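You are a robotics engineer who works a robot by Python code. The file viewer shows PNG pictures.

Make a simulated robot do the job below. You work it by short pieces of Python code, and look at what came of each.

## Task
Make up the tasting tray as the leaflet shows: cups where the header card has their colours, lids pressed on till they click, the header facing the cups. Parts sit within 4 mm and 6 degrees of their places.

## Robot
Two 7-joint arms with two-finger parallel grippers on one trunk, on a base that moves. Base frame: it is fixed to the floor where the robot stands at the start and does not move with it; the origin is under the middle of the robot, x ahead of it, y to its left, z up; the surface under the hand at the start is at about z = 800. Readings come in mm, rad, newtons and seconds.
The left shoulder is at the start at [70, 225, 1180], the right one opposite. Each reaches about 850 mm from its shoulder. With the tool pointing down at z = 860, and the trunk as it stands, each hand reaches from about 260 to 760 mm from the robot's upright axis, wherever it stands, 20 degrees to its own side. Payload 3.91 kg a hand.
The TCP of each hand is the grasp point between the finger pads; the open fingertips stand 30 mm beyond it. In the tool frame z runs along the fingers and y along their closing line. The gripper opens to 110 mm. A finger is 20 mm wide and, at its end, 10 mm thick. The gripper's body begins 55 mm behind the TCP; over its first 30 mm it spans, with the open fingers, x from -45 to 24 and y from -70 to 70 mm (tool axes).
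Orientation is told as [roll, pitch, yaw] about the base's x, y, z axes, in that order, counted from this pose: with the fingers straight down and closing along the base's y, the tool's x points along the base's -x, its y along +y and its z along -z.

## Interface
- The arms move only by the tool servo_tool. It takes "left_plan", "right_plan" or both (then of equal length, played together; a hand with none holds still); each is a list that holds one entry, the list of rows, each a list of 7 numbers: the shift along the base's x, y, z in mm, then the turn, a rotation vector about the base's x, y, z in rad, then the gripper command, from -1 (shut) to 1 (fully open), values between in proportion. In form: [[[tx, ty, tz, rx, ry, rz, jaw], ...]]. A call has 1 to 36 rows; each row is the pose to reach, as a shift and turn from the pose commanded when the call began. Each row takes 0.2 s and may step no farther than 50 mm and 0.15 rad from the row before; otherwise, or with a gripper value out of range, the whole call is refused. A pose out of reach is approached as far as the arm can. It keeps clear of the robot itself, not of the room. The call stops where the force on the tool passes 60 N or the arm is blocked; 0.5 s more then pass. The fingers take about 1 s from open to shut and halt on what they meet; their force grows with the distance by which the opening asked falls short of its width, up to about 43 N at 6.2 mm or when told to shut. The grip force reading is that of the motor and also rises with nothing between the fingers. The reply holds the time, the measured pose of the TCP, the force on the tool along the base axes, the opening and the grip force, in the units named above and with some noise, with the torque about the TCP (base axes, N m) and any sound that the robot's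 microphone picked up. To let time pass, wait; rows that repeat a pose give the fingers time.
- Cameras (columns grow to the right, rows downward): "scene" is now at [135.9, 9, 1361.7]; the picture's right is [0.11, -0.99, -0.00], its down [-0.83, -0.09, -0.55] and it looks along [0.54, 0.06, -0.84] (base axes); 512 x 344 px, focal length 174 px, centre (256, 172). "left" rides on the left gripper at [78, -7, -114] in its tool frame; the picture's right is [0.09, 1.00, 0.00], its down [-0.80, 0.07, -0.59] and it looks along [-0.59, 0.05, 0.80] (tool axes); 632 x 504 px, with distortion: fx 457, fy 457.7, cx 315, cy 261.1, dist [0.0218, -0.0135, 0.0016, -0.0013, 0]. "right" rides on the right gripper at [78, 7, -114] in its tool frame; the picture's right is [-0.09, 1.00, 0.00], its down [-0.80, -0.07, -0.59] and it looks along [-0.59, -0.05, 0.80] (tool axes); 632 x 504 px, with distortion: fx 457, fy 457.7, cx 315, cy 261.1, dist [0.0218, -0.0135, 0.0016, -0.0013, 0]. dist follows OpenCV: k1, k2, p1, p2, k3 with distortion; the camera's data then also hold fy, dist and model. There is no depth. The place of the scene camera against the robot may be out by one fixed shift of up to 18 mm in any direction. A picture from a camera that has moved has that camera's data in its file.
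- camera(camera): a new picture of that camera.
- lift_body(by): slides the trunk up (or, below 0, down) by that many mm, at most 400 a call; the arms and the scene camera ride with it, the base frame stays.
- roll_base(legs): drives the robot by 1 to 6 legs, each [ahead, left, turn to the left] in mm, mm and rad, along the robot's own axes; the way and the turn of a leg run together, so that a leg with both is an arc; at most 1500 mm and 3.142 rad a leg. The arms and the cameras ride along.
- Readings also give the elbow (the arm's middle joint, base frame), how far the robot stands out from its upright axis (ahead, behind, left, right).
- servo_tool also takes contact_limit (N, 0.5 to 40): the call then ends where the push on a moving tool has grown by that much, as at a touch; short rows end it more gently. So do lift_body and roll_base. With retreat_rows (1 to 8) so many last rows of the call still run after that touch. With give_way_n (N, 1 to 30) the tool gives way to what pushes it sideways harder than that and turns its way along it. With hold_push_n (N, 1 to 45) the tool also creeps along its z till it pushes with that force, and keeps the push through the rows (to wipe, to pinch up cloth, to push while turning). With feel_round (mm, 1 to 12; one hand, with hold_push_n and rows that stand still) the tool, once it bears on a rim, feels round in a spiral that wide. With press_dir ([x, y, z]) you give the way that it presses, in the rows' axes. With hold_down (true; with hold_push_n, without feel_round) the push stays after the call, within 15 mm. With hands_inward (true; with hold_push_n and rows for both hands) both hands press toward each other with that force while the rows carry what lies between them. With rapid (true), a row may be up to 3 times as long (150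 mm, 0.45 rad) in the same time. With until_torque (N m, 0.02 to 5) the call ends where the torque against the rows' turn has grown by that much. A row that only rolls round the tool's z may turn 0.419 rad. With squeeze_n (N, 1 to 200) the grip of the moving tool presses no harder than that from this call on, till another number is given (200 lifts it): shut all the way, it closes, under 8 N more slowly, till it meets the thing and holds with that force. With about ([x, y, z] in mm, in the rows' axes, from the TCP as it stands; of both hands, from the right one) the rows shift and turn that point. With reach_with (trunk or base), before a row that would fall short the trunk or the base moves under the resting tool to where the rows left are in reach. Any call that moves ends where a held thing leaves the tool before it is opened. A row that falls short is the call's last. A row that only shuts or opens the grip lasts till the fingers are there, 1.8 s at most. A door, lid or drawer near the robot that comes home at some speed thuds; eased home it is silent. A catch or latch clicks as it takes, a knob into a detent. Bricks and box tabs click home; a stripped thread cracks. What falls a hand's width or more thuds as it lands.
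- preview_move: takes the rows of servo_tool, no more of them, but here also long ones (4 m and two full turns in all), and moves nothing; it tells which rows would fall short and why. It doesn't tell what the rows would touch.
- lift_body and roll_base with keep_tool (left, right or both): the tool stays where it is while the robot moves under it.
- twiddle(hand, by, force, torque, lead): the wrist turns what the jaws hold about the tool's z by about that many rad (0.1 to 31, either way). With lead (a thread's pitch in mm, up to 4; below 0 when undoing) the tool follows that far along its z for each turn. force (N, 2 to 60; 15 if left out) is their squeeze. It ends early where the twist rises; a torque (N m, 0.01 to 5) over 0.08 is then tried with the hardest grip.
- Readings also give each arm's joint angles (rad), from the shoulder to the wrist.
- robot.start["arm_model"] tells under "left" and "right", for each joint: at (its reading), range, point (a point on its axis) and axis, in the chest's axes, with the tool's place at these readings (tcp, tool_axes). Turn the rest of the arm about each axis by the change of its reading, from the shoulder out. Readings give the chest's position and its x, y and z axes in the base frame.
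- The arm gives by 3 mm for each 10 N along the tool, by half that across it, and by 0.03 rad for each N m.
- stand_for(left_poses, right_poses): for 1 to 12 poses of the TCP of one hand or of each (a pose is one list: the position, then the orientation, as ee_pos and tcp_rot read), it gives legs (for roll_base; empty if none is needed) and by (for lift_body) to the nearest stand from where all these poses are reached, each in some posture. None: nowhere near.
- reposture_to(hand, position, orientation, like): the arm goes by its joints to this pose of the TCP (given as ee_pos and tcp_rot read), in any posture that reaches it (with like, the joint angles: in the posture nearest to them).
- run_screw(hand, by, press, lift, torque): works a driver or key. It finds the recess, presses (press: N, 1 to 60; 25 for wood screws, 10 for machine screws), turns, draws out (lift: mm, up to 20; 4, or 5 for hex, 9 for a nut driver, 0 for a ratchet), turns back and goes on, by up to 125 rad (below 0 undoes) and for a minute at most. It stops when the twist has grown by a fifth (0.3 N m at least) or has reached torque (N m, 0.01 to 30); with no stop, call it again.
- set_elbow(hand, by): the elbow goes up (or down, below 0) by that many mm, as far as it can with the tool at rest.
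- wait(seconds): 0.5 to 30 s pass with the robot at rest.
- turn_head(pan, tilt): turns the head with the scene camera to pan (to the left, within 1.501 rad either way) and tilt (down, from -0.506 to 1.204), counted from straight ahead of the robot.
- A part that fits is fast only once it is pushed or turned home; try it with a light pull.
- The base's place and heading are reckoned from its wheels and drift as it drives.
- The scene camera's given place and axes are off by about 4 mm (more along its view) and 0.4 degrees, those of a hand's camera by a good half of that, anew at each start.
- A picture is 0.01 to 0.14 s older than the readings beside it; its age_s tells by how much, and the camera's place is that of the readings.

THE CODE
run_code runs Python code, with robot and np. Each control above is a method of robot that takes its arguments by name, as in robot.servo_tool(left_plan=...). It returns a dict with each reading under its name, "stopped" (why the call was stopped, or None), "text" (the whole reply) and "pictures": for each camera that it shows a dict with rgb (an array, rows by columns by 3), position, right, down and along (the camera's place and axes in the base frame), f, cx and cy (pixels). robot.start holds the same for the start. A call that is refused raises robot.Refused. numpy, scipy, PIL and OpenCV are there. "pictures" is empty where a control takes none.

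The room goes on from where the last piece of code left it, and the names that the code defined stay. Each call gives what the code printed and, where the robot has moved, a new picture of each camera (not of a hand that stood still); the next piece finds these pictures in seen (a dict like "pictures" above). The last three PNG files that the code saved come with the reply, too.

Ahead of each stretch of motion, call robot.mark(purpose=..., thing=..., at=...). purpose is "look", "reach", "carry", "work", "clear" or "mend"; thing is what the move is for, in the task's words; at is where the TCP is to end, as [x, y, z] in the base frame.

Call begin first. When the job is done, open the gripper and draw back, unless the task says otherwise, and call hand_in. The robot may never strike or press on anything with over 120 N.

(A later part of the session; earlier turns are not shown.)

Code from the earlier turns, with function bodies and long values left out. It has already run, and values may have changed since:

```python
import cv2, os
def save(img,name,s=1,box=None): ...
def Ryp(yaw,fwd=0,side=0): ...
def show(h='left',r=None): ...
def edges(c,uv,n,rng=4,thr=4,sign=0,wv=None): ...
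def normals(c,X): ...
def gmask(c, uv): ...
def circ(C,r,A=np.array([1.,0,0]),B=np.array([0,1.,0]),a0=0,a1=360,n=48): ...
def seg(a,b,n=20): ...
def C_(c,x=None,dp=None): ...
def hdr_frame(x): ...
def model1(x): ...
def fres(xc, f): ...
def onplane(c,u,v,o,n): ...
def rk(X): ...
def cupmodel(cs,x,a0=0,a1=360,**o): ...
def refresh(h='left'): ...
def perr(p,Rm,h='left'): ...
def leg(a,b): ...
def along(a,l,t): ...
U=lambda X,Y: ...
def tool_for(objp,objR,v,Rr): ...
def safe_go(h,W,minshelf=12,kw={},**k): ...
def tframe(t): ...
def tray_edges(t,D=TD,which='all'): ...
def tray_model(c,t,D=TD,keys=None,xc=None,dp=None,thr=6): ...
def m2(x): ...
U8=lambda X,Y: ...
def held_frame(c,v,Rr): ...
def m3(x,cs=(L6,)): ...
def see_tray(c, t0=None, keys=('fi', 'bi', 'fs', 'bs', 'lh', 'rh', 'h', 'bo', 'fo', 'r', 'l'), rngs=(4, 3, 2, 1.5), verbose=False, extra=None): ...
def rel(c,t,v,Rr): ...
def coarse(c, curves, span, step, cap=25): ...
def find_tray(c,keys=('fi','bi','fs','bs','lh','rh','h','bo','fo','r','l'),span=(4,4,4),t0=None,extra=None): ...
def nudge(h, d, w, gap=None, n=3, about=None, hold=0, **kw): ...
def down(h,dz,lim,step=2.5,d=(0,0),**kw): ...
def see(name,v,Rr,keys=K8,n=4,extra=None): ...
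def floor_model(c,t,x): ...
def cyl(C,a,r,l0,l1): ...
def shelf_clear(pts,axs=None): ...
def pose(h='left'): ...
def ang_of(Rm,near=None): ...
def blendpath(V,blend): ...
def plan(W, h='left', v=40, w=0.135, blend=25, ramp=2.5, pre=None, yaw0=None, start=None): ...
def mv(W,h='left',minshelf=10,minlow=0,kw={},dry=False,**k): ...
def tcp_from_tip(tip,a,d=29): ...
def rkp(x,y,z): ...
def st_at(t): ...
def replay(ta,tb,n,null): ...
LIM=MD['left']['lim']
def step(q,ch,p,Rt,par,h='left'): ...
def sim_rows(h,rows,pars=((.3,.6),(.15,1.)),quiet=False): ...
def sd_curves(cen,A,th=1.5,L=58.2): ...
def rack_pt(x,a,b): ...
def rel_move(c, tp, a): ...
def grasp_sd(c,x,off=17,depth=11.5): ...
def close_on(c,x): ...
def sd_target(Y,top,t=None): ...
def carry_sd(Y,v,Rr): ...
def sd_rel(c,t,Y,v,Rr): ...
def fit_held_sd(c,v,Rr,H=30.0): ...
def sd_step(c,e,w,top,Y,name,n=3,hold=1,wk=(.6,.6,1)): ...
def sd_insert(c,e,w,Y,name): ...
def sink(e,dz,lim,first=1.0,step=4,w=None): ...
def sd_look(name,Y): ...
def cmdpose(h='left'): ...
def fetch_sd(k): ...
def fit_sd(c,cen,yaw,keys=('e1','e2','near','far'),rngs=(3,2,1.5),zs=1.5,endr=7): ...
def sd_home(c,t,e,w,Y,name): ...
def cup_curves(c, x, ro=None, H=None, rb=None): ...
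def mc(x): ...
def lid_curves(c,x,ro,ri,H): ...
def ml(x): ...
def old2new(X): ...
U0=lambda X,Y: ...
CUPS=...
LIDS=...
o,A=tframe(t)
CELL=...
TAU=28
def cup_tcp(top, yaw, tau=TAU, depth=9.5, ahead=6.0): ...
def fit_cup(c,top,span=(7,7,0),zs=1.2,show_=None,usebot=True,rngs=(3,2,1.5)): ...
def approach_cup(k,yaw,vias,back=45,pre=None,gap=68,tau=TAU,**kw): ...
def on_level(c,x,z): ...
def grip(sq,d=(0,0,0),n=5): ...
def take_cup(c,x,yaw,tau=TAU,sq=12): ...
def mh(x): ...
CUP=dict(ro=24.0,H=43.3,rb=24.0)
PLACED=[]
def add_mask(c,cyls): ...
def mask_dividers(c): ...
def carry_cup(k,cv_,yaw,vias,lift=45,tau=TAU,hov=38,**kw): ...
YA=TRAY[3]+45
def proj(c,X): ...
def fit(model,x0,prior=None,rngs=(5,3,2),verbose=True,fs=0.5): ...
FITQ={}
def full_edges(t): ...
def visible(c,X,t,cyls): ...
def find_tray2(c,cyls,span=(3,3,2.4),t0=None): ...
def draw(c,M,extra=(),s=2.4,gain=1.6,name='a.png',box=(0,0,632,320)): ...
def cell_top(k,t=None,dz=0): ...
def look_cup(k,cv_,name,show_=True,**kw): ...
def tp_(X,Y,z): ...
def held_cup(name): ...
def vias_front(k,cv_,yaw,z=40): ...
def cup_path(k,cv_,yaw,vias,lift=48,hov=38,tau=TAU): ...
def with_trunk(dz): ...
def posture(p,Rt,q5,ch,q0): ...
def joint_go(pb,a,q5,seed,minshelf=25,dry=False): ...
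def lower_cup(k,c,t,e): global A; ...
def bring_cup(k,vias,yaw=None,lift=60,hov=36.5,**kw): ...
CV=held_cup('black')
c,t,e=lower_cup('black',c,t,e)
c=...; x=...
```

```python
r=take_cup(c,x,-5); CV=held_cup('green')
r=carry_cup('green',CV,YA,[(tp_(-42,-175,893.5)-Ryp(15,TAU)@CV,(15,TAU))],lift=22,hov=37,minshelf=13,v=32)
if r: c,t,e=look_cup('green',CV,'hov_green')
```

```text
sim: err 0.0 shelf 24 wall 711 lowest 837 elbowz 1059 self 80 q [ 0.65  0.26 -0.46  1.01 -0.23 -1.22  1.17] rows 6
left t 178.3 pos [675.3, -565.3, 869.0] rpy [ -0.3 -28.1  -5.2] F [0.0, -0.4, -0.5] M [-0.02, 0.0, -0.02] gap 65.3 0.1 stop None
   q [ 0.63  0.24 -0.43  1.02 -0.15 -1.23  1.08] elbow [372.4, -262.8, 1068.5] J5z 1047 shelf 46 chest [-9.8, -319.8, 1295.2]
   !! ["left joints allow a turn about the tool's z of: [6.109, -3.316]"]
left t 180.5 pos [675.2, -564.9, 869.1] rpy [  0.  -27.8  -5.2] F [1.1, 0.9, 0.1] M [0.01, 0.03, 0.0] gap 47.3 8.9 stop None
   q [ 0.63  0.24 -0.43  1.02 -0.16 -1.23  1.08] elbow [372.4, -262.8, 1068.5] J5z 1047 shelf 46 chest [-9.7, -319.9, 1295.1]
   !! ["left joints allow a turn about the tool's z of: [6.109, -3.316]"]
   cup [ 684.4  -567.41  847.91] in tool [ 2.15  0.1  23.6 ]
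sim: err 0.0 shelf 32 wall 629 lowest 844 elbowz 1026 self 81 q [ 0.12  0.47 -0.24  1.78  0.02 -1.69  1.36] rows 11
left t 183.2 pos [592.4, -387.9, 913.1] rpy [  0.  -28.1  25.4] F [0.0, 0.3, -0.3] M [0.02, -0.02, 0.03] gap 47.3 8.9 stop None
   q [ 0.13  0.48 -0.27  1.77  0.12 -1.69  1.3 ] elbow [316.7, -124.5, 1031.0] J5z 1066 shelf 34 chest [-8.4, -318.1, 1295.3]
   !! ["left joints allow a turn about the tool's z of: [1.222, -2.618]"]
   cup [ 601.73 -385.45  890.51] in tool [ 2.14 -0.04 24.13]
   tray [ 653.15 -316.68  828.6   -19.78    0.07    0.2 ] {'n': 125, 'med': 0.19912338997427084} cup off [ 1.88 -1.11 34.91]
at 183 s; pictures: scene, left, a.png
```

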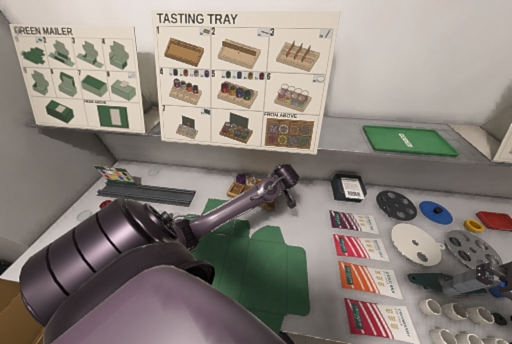

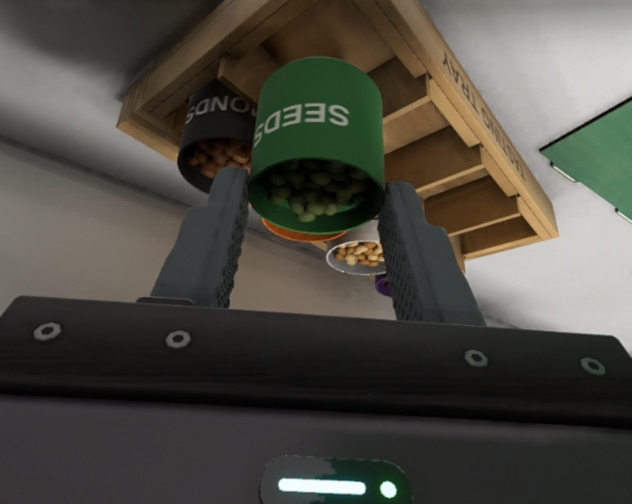

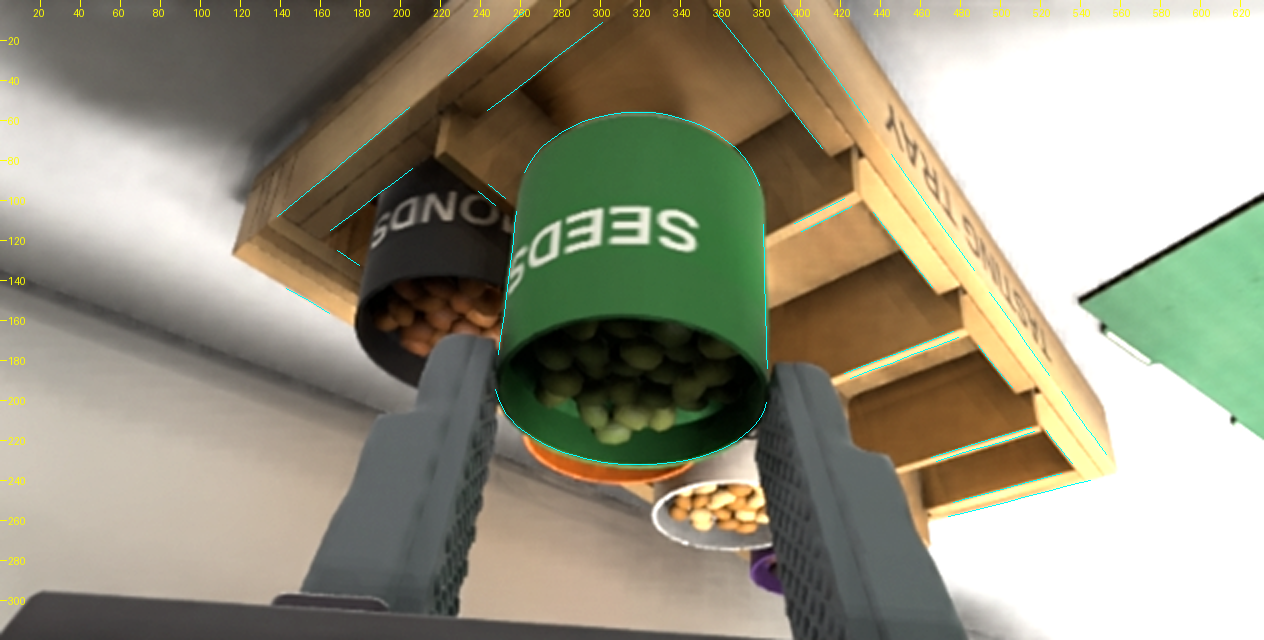

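```python
c,t,e=lower_cup('green',c,t,e)
if abs(e[2])<2.5:
    PLACED.append('green'); TRAY=np.array([653.6,-317.0,829.0,-19.77]); CUPS['blue']=np.array([523,217,848.])
    c,x=approach_cup('blue',35,[([625,-150,905],(25,TAU),68),([600,60,908],(32,TAU))],pre=[53,53],lift=30)
```

```text
left t 185.4 pos [591.6, -387.4, 878.7] rpy [  0.  -28.1  25.6] F [1.1, -0.2, 1.7] M [0.07, -0.03, -0.03] gap 47.3 8.4 stop None
   q [ 0.11  0.48 -0.31  1.7   0.14 -1.6   1.33] elbow [313.7, -121.6, 1032.1] J5z 1036 shelf 69 chest [-8.4, -318.1, 1295.3]
   !! ["left joints allow a turn about the tool's z of: [5.585, -2.793]"]
   tray [ 653.12 -318.12  827.68  -19.71    2.76   -0.07] {'n': 124, 'med': 0.2912092777711246} cup off [-1.17  0.7  -0.21]
sim: err 0.0 shelf 41 wall 278 lowest 847 elbowz 996 self 52 q [ 0.08  0.2   1.88  1.66 -0.67 -1.37  0.11] rows 21
left t 191.1 pos [497.2, 201.3, 908.2] rpy [ -0.2 -28.1  34.8] F [0.5, -0.4, -0.9] M [0.0, -0.03, -0.01] gap 67.4 0.1 stop None
   q [ 0.06  0.2   1.87  1.65 -0.74 -1.35  0.18] elbow [246.4, -136.9, 1005.8] J5z 1056 shelf 181 chest [-10.0, -315.6, 1295.0]
   !! ["left joints allow a turn about the tool's z of: [4.538, -5.934]"]
   cup [523.82 215.78 847.51] in tool [ 1.74 -0.61 67.32]
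at 191 s; pictures: scene, left, b.png, a.png
```

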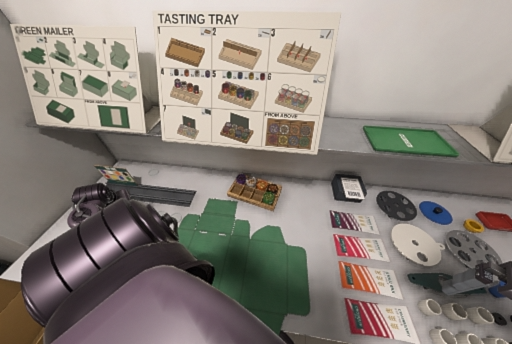

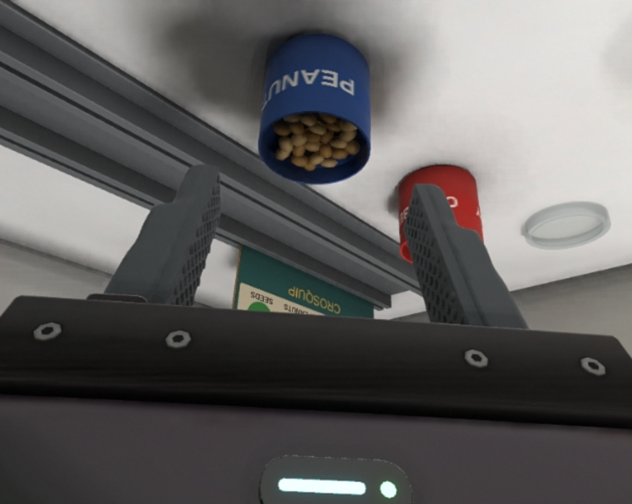

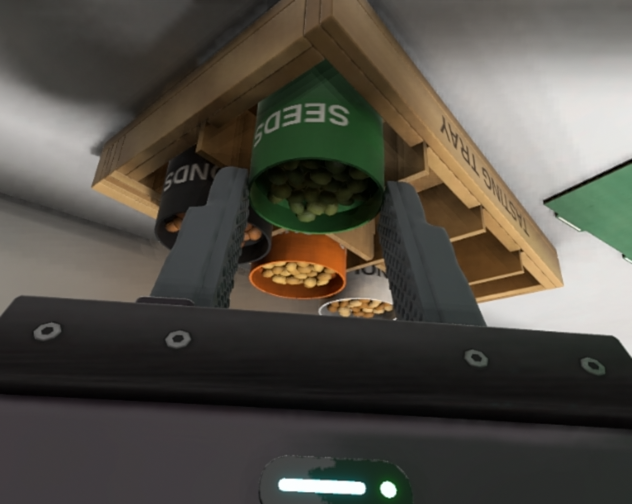

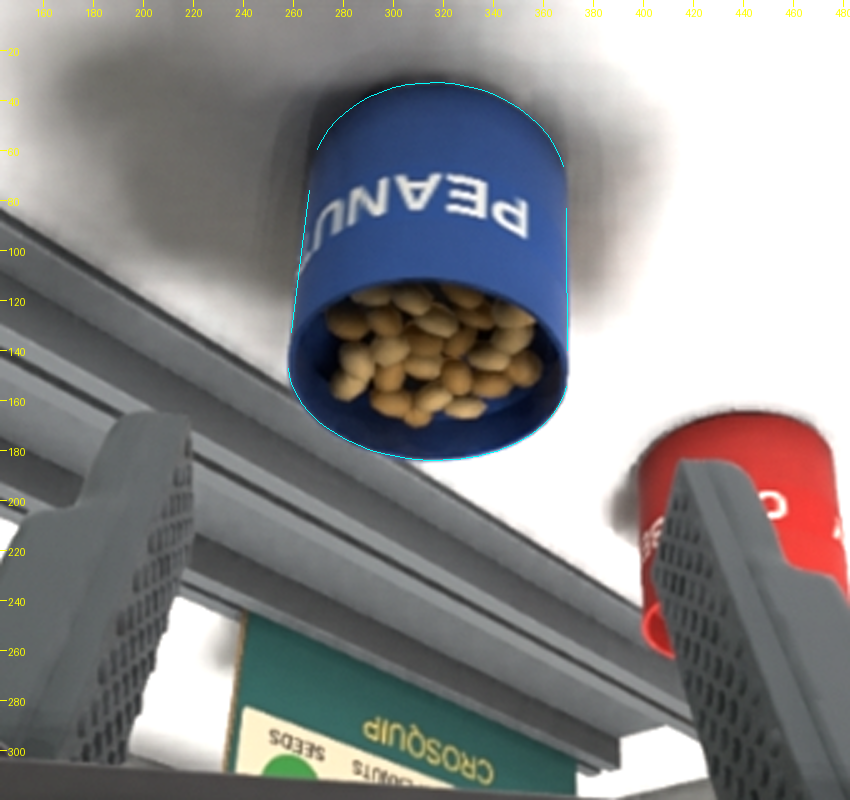

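```python
def front_cup(k,vias,lift=48):
    r=carry_cup(k,CV,YA,vias+[(tp_(-62,CELL[k][1]+35,896)-Ryp(YA,TAU)@CV,(YA,TAU))],lift=lift,hov=37.5,minshelf=13)
    if not r: return None,None,None
    c,t,e=look_cup(k,CV,'hov_'+k)
    if np.abs(e[:2]).max()<4 and FITQ['med']<.5 and FITQ['n']>70: return lower_cup(k,c,t,e)
    return c,t,e
r=take_cup(c,x,35); CV=held_cup('blue')
c,t,e=front_cup('blue',[([595,50,918],(30,TAU))])
```

```text
sim: err 0.0 shelf 147 wall 264 lowest 837 elbowz 1005 self 77 q [-0.03  0.21  1.77  1.5  -0.58 -1.21  0.15] rows 6
left t 192.6 pos [516.2, 210.5, 869.4] rpy [  0.  -27.7  35.2] F [-0.8, 0.5, 0.2] M [0.0, 0.01, 0.01] gap 61.4 0.0 stop None
   q [-0.07  0.22  1.75  1.5  -0.64 -1.2   0.24] elbow [224.1, -112.2, 1004.5] J5z 1029 shelf 178 chest [-8.9, -315.0, 1294.0]
   !! ["left joints allow a turn about the tool's z of: [4.538, -5.934]"]
left t 194.6 pos [516.0, 210.6, 869.5] rpy [  0.1 -27.8  35. ] F [0.1, 0.8, 0.3] M [-0.03, 0.01, 0.03] gap 47.1 11.7 stop None
   q [-0.07  0.22  1.75  1.5  -0.64 -1.2   0.24] elbow [224.1, -112.2, 1004.5] J5z 1029 shelf 178 chest [-9.0, -315.1, 1294.0]
   !! ["left joints allow a turn about the tool's z of: [4.538, -5.934]"]
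   cup [522.61 213.83 848.88] in tool [ 2.65 -0.15 21.94]
sim: err 0.0 shelf 31 wall 264 lowest 846 elbowz 997 self 47 q [ 0.02  0.45 -0.03  1.81 -0.1  -1.63  1.33] rows 18
left t 198.6 pos [613.1, -336.5, 913.7] rpy [  0.3 -28.2  25.3] F [0.1, -0.6, -1.2] M [-0.02, 0.02, 0.0] gap 47.1 12.0 stop None
   q [ 0.02  0.47 -0.07  1.81 -0.01 -1.64  1.26] elbow [293.9, -106.3, 1025.6] J5z 1067 shelf 31 chest [-9.9, -317.7, 1294.6]
   !! ["left joints allow a turn about the tool's z of: [1.396, -2.793]"]
   cup [ 620.85 -332.54  891.65] in tool [ 1.16  0.05 24.14]
   tray [ 653.   -316.03  829.28  -19.67    4.54    0.03] {'n': 83, 'med': 0.1968875717020516} cup off [ 2.25  0.72 35.4 ]
left t 201.4 pos [606.5, -336.8, 877.7] rpy [  0.3 -28.2  25.2] F [0.1, 0.8, 0.0] M [0.01, -0.04, 0.01] gap 47.1 11.9 stop stopped in row 10 (left hand): the force on the tool changed by as much as was asked; the commanded pose now lies on the row's line, as far along as the tool got
   q [-0.01  0.48 -0.12  1.75  0.02 -1.55  1.3 ] elbow [290.8, -97.9, 1026.0] J5z 1039 shelf 65 chest [-9.9, -317.7, 1294.5]
   !! ["left joints allow a turn about the tool's z of: [5.585, -2.967]", "stopped in row 10 (left hand): the force on the tool changed by as much as was asked; the commanded pose now lies on the row's line, as far along as the tool got"]
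   tray [ 654.28 -316.85  830.36  -19.87    3.7     0.06] {'n': 90, 'med': 0.33259734601764107} cup off [-3.39 -2.08  0.06]
at 201 s; pictures: scene, left, a.png, b.png
```

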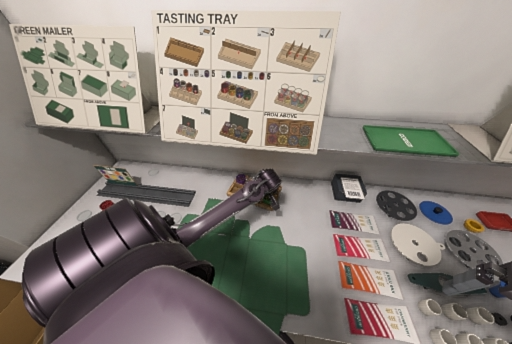

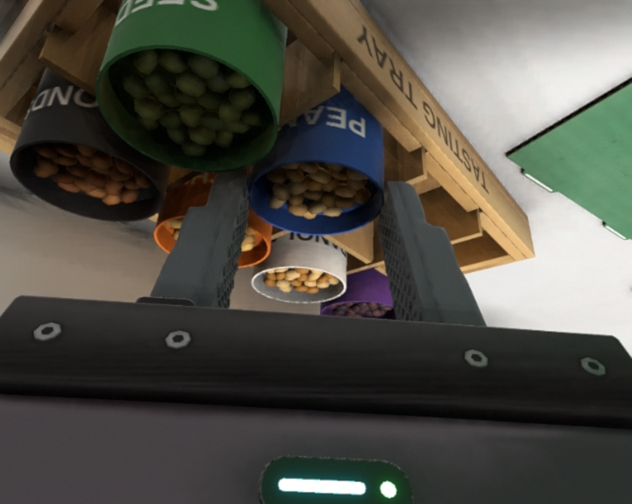

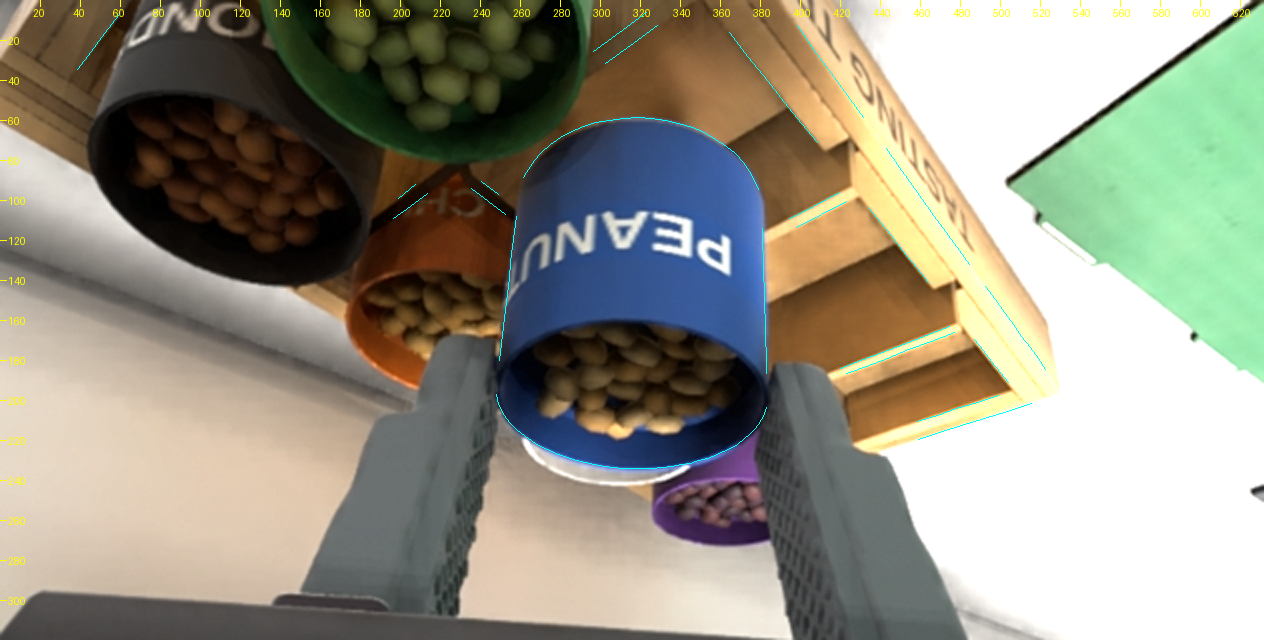

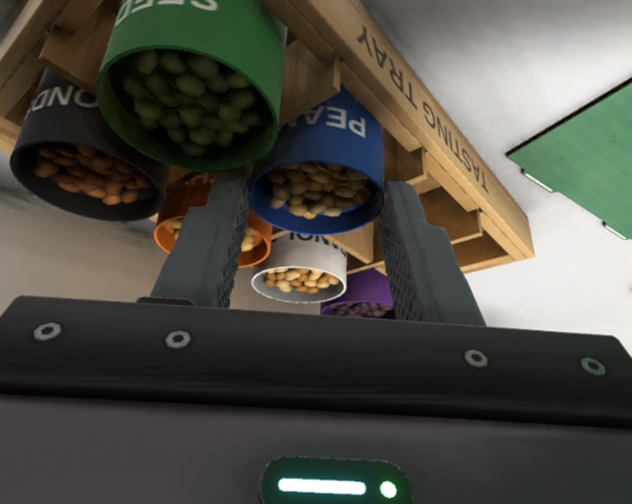

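```python
PLACED.append('blue'); CUPS['yellow'][2]=848
c,x=approach_cup('yellow',50,[([625,-150,905],(25,TAU),68),([570,120,908],(38,TAU))],pre=[53,53],lift=30)
if c is not None and np.linalg.norm(x-CUPS['yellow'])<6 and FITQ['med']<.5:
    os.replace('a.png','c.png'); r=take_cup(c,x,50); CV=held_cup('yellow')
    c,t,e=front_cup('yellow',[([570,110,922],(35,TAU))],lift=50)
```

```text
sim: err 0.0 shelf 40 wall 193 lowest 846 elbowz 996 self 51 q [-0.07  0.32  2.24  1.5  -0.72 -1.34  0.09] rows 24
left t 207.1 pos [362.1, 312.4, 908.2] rpy [ -0.1 -28.2  50.1] F [0.5, -0.2, -0.2] M [-0.01, 0.03, 0.03] gap 67.2 0.0 stop None
   q [-0.1   0.31  2.23  1.49 -0.79 -1.31  0.18] elbow [225.9, -82.8, 1016.4] J5z 1059 shelf 306 chest [-10.4, -315.8, 1295.4]
   !! ["left joints allow a turn about the tool's z of: [4.538, -5.585]"]
   cup [384.76 335.82 847.35] in tool [-0.11 -0.92 68.64]
sim: err 0.0 shelf 259 wall 175 lowest 837 elbowz 1016 self 92 q [-0.17  0.3   2.13  1.33 -0.62 -1.18  0.11] rows 6
left t 208.6 pos [376.1, 328.4, 868.8] rpy [  0.  -27.7  50. ] F [0.2, 0.2, 1.2] M [0.03, -0.01, 0.0] gap 61.1 0.0 stop None
   q [-0.2   0.3   2.12  1.32 -0.66 -1.17  0.17] elbow [206.7, -66.2, 1022.2] J5z 1031 shelf 303 chest [-10.4, -315.6, 1295.4]
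   !! ["left joints allow a turn about the tool's z of: [4.363, -5.236]"]
left t 210.6 pos [376.2, 328.5, 868.5] rpy [  0.  -27.6  49.8] F [0.1, -0.3, 0.2] M [0.03, 0.01, 0.0] gap 47.6 11.4 stop None
   q [-0.2   0.3   2.12  1.32 -0.65 -1.17  0.16] elbow [206.7, -66.2, 1022.2] J5z 1031 shelf 303 chest [-10.4, -315.6, 1295.4]
   !! ["left joints allow a turn about the tool's z of: [4.363, -5.236]"]
   cup [385.03 335.36 847.35] in tool [-0.03  0.11 22.76]
sim: err 0.0 shelf 26 wall 175 lowest 845 elbowz 998 self 45 q [-0.06  0.42  0.14  1.82 -0.13 -1.57  1.21] rows 21
left t 215.3 pos [627.0, -286.9, 912.8] rpy [ -0.1 -27.9  25.7] F [-0.8, 0.3, -0.5] M [-0.01, -0.01, -0.03] gap 47.6 11.1 stop None
   q [-0.07  0.42  0.13  1.83 -0.05 -1.58  1.15] elbow [270.7, -99.4, 1020.9] J5z 1068 shelf 26 chest [-9.0, -316.6, 1294.7]
   !! ["left joints allow a turn about the tool's z of: [5.236, -2.967]"]
   cup [ 635.82 -283.19  893.06] in tool [ 0.29  0.09 21.43]
   tray [ 652.46 -316.74  828.42  -19.72    2.95   -0.29] {'n': 64, 'med': 0.23306010446627862} cup off [ 0.   -0.98 37.66]
at 215 s; pictures: scene, left, c.png, a.png
```

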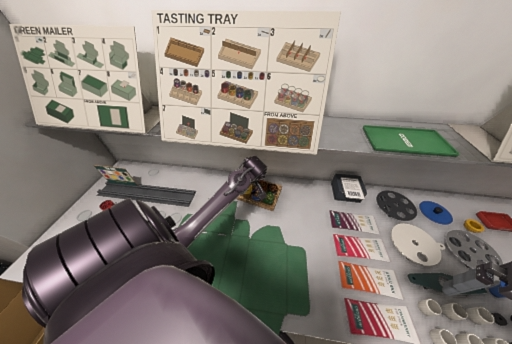

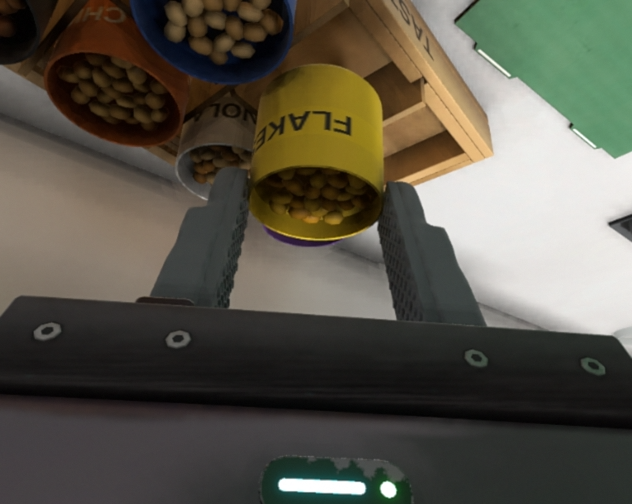

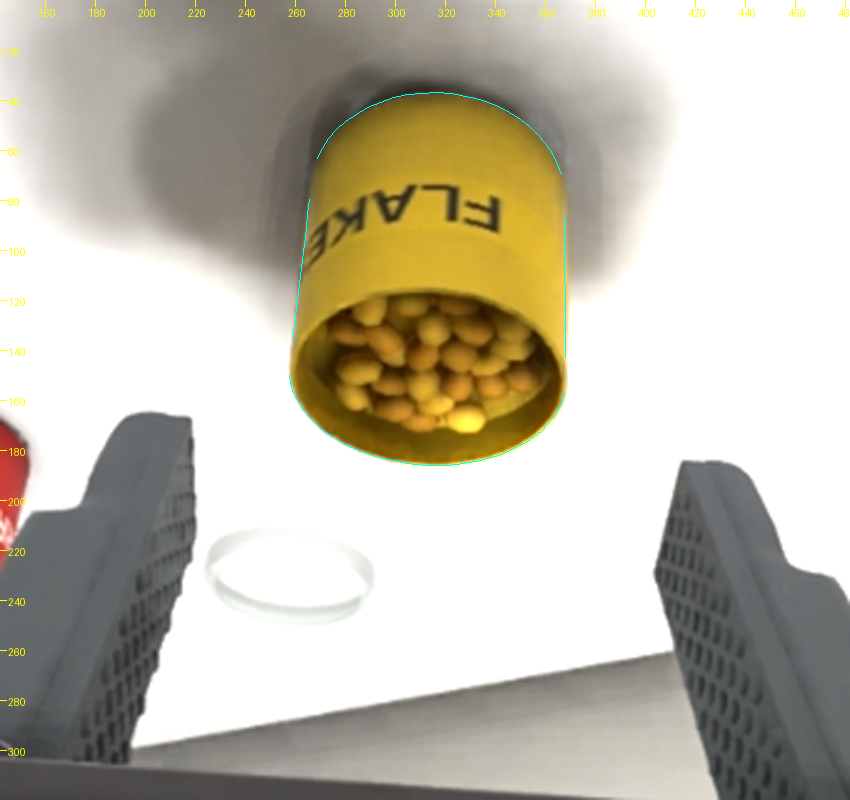

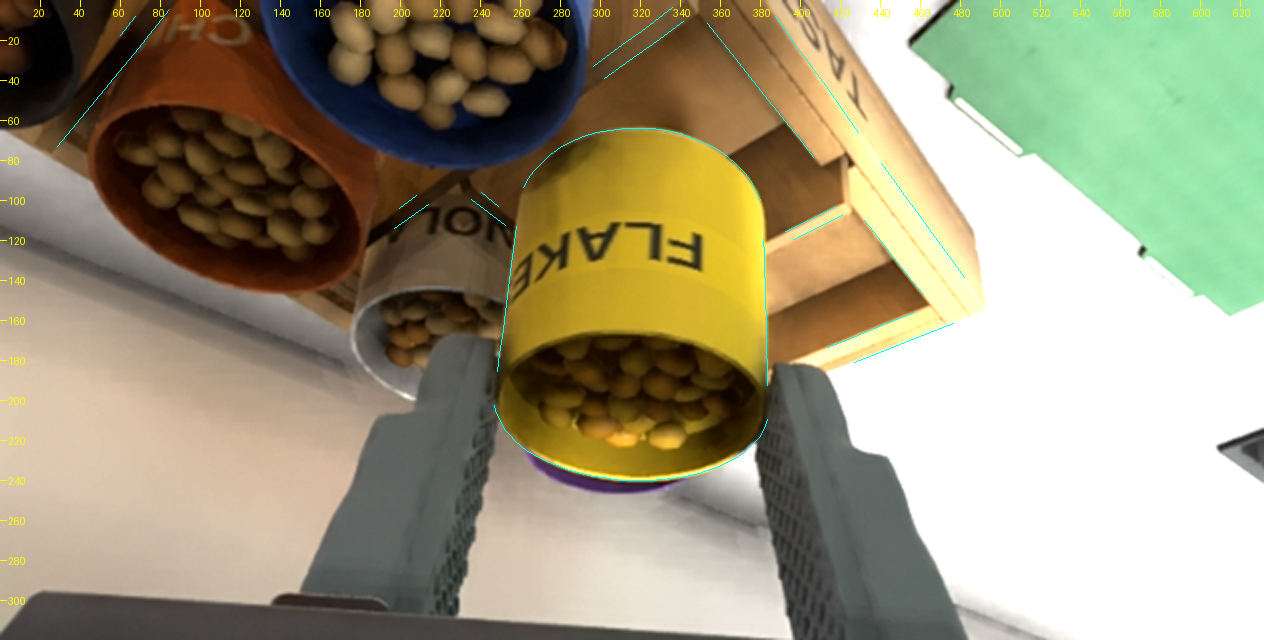

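```python
c,t,e=lower_cup('yellow',c,t,e)
if abs(e[2])<2.5:
    PLACED.append('yellow')
    c,x=approach_cup('red',50,[([630,-130,905],(25,TAU),68),([585,120,908],(38,TAU))],pre=[53,53],lift=30)
    if c is not None and np.linalg.norm(x-CUPS['red'])<6 and FITQ['med']<.5:
        os.replace('a.png','c.png'); r=take_cup(c,x,50); CV=held_cup('red')
        r=carry_cup('red',CV,YA,[([570,110,918],(35,TAU)),(tp_(-55,130,896)-Ryp(YA,TAU)@CV,(YA,TAU))],lift=46,hov=37,minshelf=13)
        if r: c,t,e=look_cup('red',CV,'hov_red')
```

```text
left t 218.0 pos [627.1, -285.0, 875.7] rpy [ -0.2 -27.8  25.7] F [-0.1, -0.3, -0.3] M [-0.03, 0.02, -0.04] gap 47.6 11.0 stop stopped in row 10 (left hand): the force on the tool changed by as much as was asked; the commanded pose now lies on the row's line, as far along as the tool got
   q [-0.09  0.44  0.09  1.76 -0.02 -1.48  1.18] elbow [267.4, -88.3, 1022.5] J5z 1038 shelf 60 chest [-8.9, -316.9, 1294.6]
   !! ["left joints allow a turn about the tool's z of: [5.934, -3.491]", "stopped in row 10 (left hand): the force on the tool changed by as much as was asked; the commanded pose now lies on the row's line, as far along as the tool got"]
   tray [ 653.74 -316.3   828.94  -19.77   -0.12    0.73] {'n': 61, 'med': 0.37511583051995084} cup off [-0.55  1.51 -0.9 ]
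sim: err 0.0 shelf 35 wall 181 lowest 844 elbowz 998 self 57 q [-0.22  0.47  1.76  1.24 -0.55 -1.2   0.45] rows 21
left t 222.9 pos [522.8, 304.3, 907.1] rpy [ -0.1 -28.   49.8] F [0.6, -0.2, -0.2] M [0.02, -0.03, 0.02] gap 68.0 0.2 stop None
   q [-0.19  0.46  1.75  1.25 -0.48 -1.21  0.37] elbow [245.8, -39.9, 1039.2] J5z 1067 shelf 151 chest [-10.1, -314.9, 1295.3]
   !! ["left joints allow a turn about the tool's z of: [4.712, -5.585]"]
   cup [540.28 330.36 847.63] in tool [-0.25  4.68 66.96]
sim: err 0.0 shelf 128 wall 161 lowest 838 elbowz 1041 self 122 q [-0.24  0.53  1.7   1.04 -0.42 -1.06  0.37] rows 6
left t 224.9 pos [531.9, 324.5, 868.4] rpy [  0.2 -28.5  49.7] F [0.5, 0.0, 0.1] M [-0.01, 0.02, -0.03] gap 65.1 0.1 stop None
   q [-0.23  0.53  1.71  1.04 -0.41 -1.05  0.34] elbow [249.7, -22.4, 1053.6] J5z 1039 shelf 163 chest [-10.0, -314.7, 1295.3]
   !! ["left joints allow a turn about the tool's z of: [4.712, -5.585]"]
left t 226.5 pos [532.9, 324.4, 869.7] rpy [  0.4 -28.5  49.6] F [0.9, 1.1, 2.0] M [0.0, -0.04, 0.04] gap 47.5 10.8 stop None
   q [-0.24  0.53  1.71  1.04 -0.4  -1.06  0.34] elbow [251.3, -20.1, 1055.4] J5z 1041 shelf 161 chest [-10.0, -315.0, 1295.3]
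   !! ["left joints allow a turn about the tool's z of: [4.712, -5.585]"]
   cup [539.77 331.8  848.64] in tool [ 1.57 -0.09 24.02]
sim: err 0.0 shelf 21 wall 160 lowest 846 elbowz 997 self 53 q [-0.1   0.38  0.33  1.81 -0.25 -1.52  1.15] rows 18
left t 230.5 pos [645.8, -236.2, 914.1] rpy [ -0.3 -28.   25.7] F [-0.4, -1.2, -1.8] M [-0.01, 0.03, -0.03] gap 47.5 10.8 stop None
   q [-0.11  0.38  0.3   1.83 -0.07 -1.52  1.01] elbow [253.3, -91.6, 1018.9] J5z 1068 shelf 20 chest [-7.7, -318.0, 1295.0]
   !! ["left joints allow a turn about the tool's z of: [5.236, -3.316]"]
   cup [ 656.46 -233.48  891.99] in tool [ 1.45 -0.44 24.45]
   tray [ 654.76 -317.08  829.18  -19.74    0.7     0.06] {'n': 31, 'med': 0.31137631408562383} cup off [ 0.36 -1.72 35.81]
at 231 s; pictures: scene, left, b.png, c.png, a.png
```

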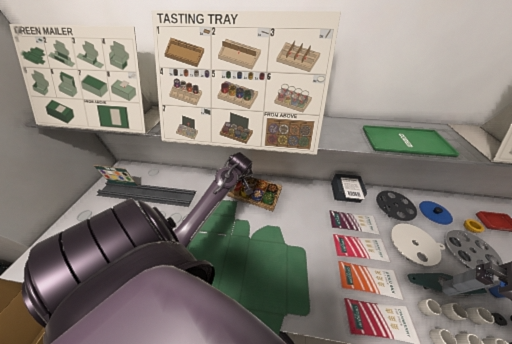

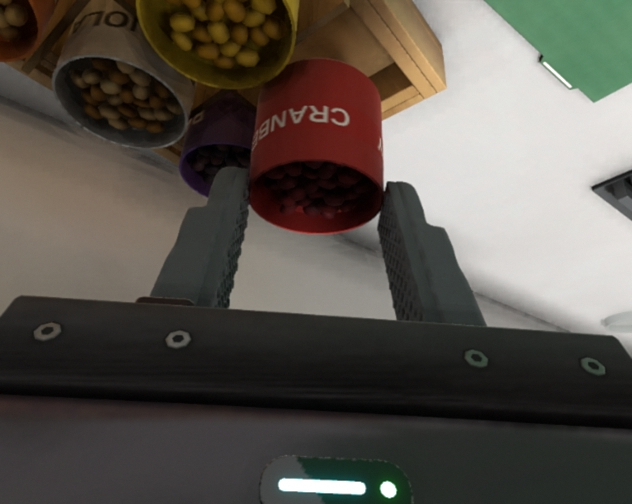

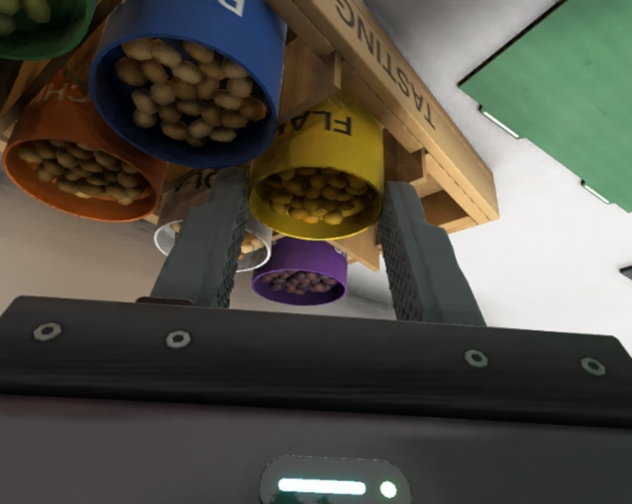

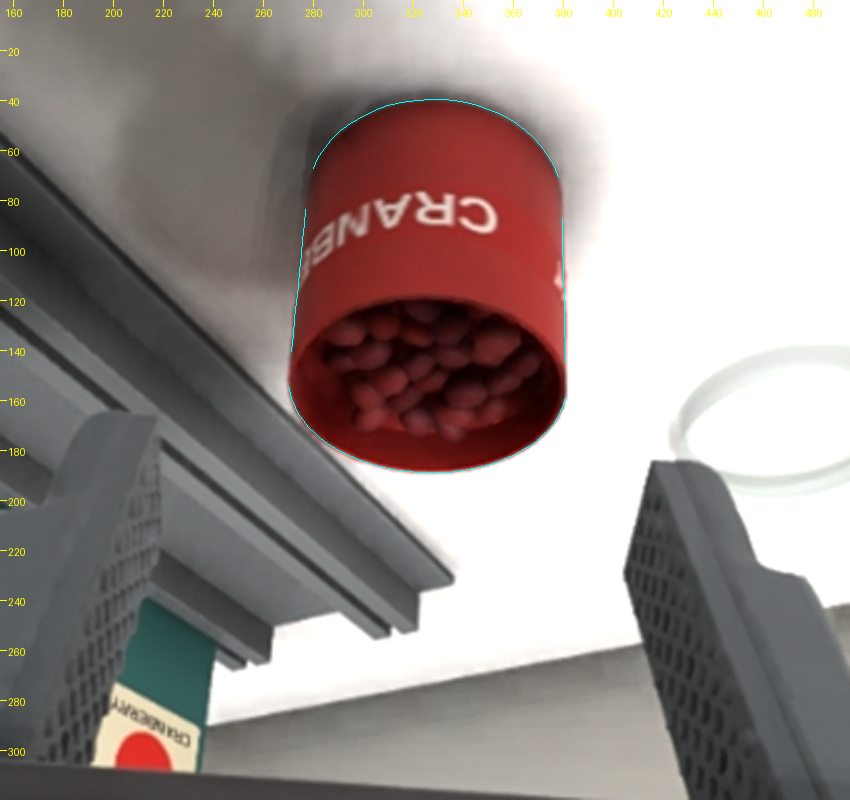

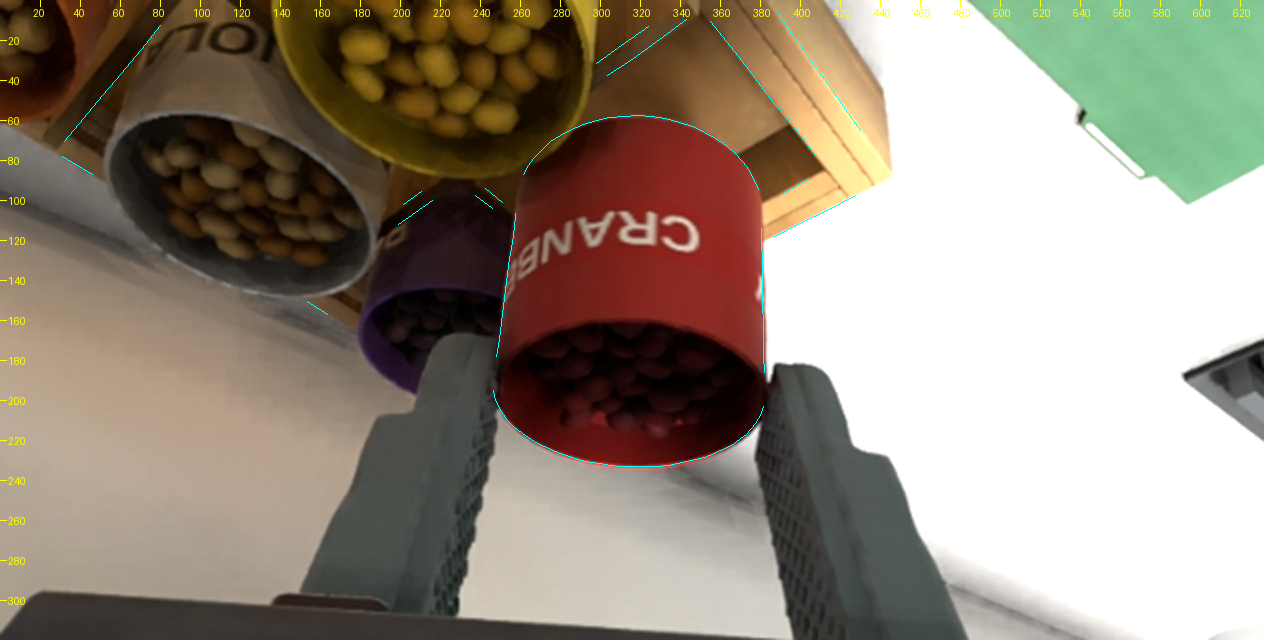

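```python
import inspect
c,t,e=lower_cup('red',c,t,e)
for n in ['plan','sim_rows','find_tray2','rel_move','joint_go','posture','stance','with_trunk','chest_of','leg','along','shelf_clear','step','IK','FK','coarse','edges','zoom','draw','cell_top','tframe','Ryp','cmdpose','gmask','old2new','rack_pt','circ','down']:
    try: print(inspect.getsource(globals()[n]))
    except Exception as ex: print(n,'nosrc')
```

```text
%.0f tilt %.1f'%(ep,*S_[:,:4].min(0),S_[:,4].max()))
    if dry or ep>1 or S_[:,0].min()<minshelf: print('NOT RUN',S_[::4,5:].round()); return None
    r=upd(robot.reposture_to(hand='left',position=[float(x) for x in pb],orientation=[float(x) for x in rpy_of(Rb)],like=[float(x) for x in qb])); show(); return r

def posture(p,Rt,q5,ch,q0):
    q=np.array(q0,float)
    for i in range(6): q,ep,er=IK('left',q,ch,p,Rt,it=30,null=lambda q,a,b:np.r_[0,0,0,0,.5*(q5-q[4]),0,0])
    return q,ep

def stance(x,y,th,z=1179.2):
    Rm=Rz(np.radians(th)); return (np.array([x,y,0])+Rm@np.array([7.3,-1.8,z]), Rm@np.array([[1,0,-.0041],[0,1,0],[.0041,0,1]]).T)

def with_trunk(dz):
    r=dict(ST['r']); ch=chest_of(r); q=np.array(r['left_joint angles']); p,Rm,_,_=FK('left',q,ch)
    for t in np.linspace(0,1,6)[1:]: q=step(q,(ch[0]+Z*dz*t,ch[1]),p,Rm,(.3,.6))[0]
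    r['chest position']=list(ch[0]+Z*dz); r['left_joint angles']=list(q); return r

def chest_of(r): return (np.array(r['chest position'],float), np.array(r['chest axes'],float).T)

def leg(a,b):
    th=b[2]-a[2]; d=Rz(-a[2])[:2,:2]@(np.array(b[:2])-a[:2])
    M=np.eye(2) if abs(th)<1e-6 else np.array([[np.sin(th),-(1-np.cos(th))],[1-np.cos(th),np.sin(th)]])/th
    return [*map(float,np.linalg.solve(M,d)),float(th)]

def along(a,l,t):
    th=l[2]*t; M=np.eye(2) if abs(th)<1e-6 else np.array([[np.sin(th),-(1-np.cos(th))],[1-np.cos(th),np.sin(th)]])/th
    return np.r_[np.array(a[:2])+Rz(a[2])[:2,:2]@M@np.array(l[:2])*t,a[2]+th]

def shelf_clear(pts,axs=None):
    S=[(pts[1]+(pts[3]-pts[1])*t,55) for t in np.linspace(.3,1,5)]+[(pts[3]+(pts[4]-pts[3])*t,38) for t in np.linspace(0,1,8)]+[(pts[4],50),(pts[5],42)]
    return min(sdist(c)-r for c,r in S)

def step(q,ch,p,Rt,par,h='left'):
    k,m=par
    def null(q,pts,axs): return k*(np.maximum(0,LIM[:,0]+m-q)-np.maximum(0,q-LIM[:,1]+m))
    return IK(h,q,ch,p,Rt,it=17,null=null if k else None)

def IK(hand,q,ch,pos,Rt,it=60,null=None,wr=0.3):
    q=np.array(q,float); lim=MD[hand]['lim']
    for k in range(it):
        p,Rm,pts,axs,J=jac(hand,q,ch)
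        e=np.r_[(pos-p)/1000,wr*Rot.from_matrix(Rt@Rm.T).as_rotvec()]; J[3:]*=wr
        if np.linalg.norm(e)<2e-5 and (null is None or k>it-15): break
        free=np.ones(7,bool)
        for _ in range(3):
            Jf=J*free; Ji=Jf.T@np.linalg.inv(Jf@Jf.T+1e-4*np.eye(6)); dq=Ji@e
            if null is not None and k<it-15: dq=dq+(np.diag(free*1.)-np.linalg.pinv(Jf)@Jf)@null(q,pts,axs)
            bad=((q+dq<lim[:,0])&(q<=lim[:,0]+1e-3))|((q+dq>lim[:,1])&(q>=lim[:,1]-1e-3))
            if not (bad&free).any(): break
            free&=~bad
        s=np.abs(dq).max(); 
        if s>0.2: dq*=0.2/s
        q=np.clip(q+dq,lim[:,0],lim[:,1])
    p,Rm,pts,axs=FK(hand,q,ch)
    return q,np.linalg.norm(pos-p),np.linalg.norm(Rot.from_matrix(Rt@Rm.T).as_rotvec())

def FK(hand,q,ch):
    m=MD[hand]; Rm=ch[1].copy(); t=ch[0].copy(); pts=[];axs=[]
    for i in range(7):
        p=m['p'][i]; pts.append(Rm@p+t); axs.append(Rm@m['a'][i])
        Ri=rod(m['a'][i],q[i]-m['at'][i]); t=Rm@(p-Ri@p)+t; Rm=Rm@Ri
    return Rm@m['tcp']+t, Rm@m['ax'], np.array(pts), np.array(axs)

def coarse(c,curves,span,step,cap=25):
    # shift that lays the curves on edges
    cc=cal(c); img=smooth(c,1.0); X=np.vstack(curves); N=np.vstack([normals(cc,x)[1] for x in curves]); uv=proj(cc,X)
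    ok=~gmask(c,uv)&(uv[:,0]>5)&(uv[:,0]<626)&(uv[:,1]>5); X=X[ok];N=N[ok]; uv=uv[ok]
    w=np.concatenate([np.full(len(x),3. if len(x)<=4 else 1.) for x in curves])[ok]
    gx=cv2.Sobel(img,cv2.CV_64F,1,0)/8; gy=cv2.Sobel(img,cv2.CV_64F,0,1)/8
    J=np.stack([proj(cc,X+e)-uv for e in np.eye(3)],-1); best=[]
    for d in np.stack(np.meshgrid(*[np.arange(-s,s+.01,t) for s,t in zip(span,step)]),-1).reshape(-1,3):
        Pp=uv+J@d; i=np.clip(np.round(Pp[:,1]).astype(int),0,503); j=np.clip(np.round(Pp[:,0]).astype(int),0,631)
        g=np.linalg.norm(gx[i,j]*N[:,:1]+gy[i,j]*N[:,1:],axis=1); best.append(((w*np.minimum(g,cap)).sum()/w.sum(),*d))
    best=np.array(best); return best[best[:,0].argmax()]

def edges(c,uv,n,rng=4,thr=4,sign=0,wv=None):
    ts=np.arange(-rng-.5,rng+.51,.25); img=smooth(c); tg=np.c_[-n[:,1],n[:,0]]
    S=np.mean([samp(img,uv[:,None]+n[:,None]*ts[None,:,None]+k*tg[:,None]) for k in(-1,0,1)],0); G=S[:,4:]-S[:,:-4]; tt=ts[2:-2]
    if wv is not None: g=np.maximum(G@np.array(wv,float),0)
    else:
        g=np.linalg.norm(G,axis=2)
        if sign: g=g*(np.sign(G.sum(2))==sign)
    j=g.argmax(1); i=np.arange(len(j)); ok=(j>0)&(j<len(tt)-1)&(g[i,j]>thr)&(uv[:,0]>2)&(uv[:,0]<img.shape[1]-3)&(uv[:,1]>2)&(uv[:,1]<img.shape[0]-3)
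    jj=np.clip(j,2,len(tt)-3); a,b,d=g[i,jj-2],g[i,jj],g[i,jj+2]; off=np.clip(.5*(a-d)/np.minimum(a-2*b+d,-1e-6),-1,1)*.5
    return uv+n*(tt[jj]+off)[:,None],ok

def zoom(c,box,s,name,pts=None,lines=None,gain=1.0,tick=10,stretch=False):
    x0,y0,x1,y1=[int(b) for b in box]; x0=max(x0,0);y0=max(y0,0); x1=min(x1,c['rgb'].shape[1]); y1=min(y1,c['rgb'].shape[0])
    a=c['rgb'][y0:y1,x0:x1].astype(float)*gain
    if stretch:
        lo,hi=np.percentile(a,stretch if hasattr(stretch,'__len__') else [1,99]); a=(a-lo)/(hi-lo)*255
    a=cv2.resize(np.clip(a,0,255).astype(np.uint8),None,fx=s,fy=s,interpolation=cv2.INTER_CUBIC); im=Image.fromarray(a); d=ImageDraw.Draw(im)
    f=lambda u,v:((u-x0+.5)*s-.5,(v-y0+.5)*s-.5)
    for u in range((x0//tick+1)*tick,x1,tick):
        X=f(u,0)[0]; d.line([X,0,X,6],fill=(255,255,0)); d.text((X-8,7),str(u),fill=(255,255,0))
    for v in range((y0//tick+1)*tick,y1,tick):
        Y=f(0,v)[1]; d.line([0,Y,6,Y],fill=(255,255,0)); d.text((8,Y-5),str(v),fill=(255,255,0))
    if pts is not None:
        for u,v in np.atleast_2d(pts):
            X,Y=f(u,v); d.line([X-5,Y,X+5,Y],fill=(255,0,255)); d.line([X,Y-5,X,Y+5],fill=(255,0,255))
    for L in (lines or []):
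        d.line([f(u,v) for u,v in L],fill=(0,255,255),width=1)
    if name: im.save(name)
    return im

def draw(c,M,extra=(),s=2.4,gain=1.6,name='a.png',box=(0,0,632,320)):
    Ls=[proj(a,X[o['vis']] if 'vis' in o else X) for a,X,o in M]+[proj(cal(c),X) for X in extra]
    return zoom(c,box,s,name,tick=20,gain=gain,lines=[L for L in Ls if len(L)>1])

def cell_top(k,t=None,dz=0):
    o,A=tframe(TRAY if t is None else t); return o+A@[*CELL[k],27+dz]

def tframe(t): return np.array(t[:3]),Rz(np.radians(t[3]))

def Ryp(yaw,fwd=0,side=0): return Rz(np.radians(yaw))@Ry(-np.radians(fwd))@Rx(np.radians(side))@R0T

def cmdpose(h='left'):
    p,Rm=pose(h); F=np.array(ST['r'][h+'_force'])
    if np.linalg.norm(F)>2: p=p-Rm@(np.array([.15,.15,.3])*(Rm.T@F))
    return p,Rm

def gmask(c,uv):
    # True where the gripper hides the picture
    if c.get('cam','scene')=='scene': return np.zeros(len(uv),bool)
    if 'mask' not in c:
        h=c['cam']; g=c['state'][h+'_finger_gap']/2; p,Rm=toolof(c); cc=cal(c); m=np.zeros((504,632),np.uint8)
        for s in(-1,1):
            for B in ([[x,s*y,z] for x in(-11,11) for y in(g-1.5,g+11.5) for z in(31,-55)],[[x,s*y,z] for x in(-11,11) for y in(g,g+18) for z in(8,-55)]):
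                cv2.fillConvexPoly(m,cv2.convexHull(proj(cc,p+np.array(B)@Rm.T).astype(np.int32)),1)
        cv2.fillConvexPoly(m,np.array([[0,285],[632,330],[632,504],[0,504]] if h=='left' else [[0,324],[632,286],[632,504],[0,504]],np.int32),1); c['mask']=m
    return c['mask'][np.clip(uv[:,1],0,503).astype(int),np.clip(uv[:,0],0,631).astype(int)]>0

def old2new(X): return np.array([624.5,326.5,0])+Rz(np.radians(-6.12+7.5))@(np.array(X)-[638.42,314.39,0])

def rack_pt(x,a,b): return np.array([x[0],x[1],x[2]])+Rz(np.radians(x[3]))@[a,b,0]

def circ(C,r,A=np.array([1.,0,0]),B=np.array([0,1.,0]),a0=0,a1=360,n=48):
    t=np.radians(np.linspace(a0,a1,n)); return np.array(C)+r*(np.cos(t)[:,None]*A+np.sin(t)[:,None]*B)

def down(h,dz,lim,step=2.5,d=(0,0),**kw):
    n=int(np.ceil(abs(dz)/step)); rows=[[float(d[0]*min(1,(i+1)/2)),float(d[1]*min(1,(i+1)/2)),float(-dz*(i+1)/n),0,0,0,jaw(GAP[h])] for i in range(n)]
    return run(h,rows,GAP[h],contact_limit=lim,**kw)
at 233 s; pictures: scene, left, b.png
```

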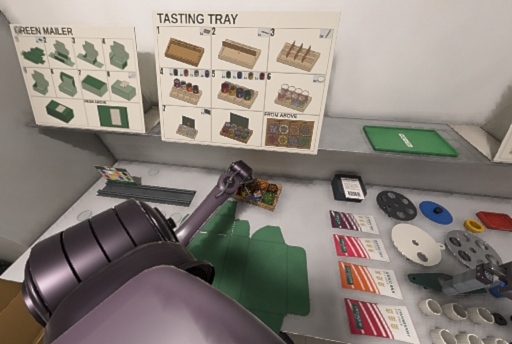

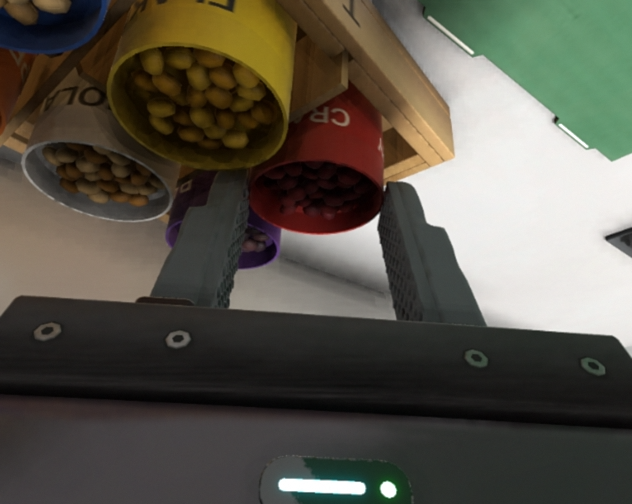

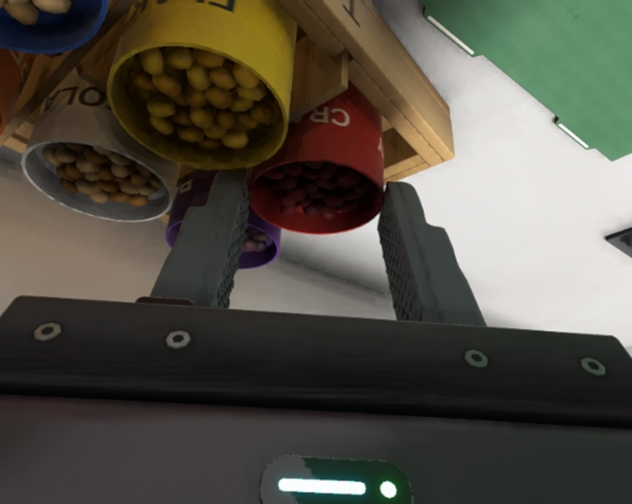

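```python
show(); print(t,e)
print(LIDS, LIM, CUP)
```

```text
left t 233.4 pos [646.2, -236.2, 878.3] rpy [ -0.4 -28.1  25.7] F [0.2, 0.2, -0.2] M [0.06, 0.0, 0.0] gap 47.5 10.8 stop stopped in row 10 (left hand): the force on the tool changed by as much as was asked; the commanded pose now lies on the row's line, as far along as the tool got
   q [-0.13  0.39  0.25  1.75 -0.04 -1.42  1.04] elbow [253.5, -89.7, 1020.4] J5z 1038 shelf 55 chest [-7.8, -317.9, 1294.9]
   !! ["left joints allow a turn about the tool's z of: [5.934, -3.665]", "stopped in row 10 (left hand): the force on the tool changed by as much as was asked; the commanded pose now lies on the row's line, as far along as the tool got"]
[ 654.02 -317.13  829.02  -19.71   -0.09   -0.13] [-0.21 -2.21  0.12]
{'L': array([506.73, 422.04, 811.  ]), 'far': array([778.44, 240.71, 811.  ]), 'a': array([511.92,  97.14, 811.  ]), 'b': array([504.4 ,  24.14, 811.  ]), 'c': array([386.59, 206.43, 811.  ]), 'd': array([356.2 ,  88.79, 811.  ]), 'e': array([295.12, 193.69, 811.  ]), 'f': array([285.29, 119.12, 811.  ])} [[-1.15  2.97]
 [-0.4   2.57]
 [-2.57  2.57]
 [ 0.03  2.51]
 [-1.47  1.47]
 [-2.01  2.01]
 [-3.    3.  ]] {'ro': 24.0, 'H': 43.3, 'rb': 24.0}
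at 233 s; pictures: none, as the robot has not moved
```

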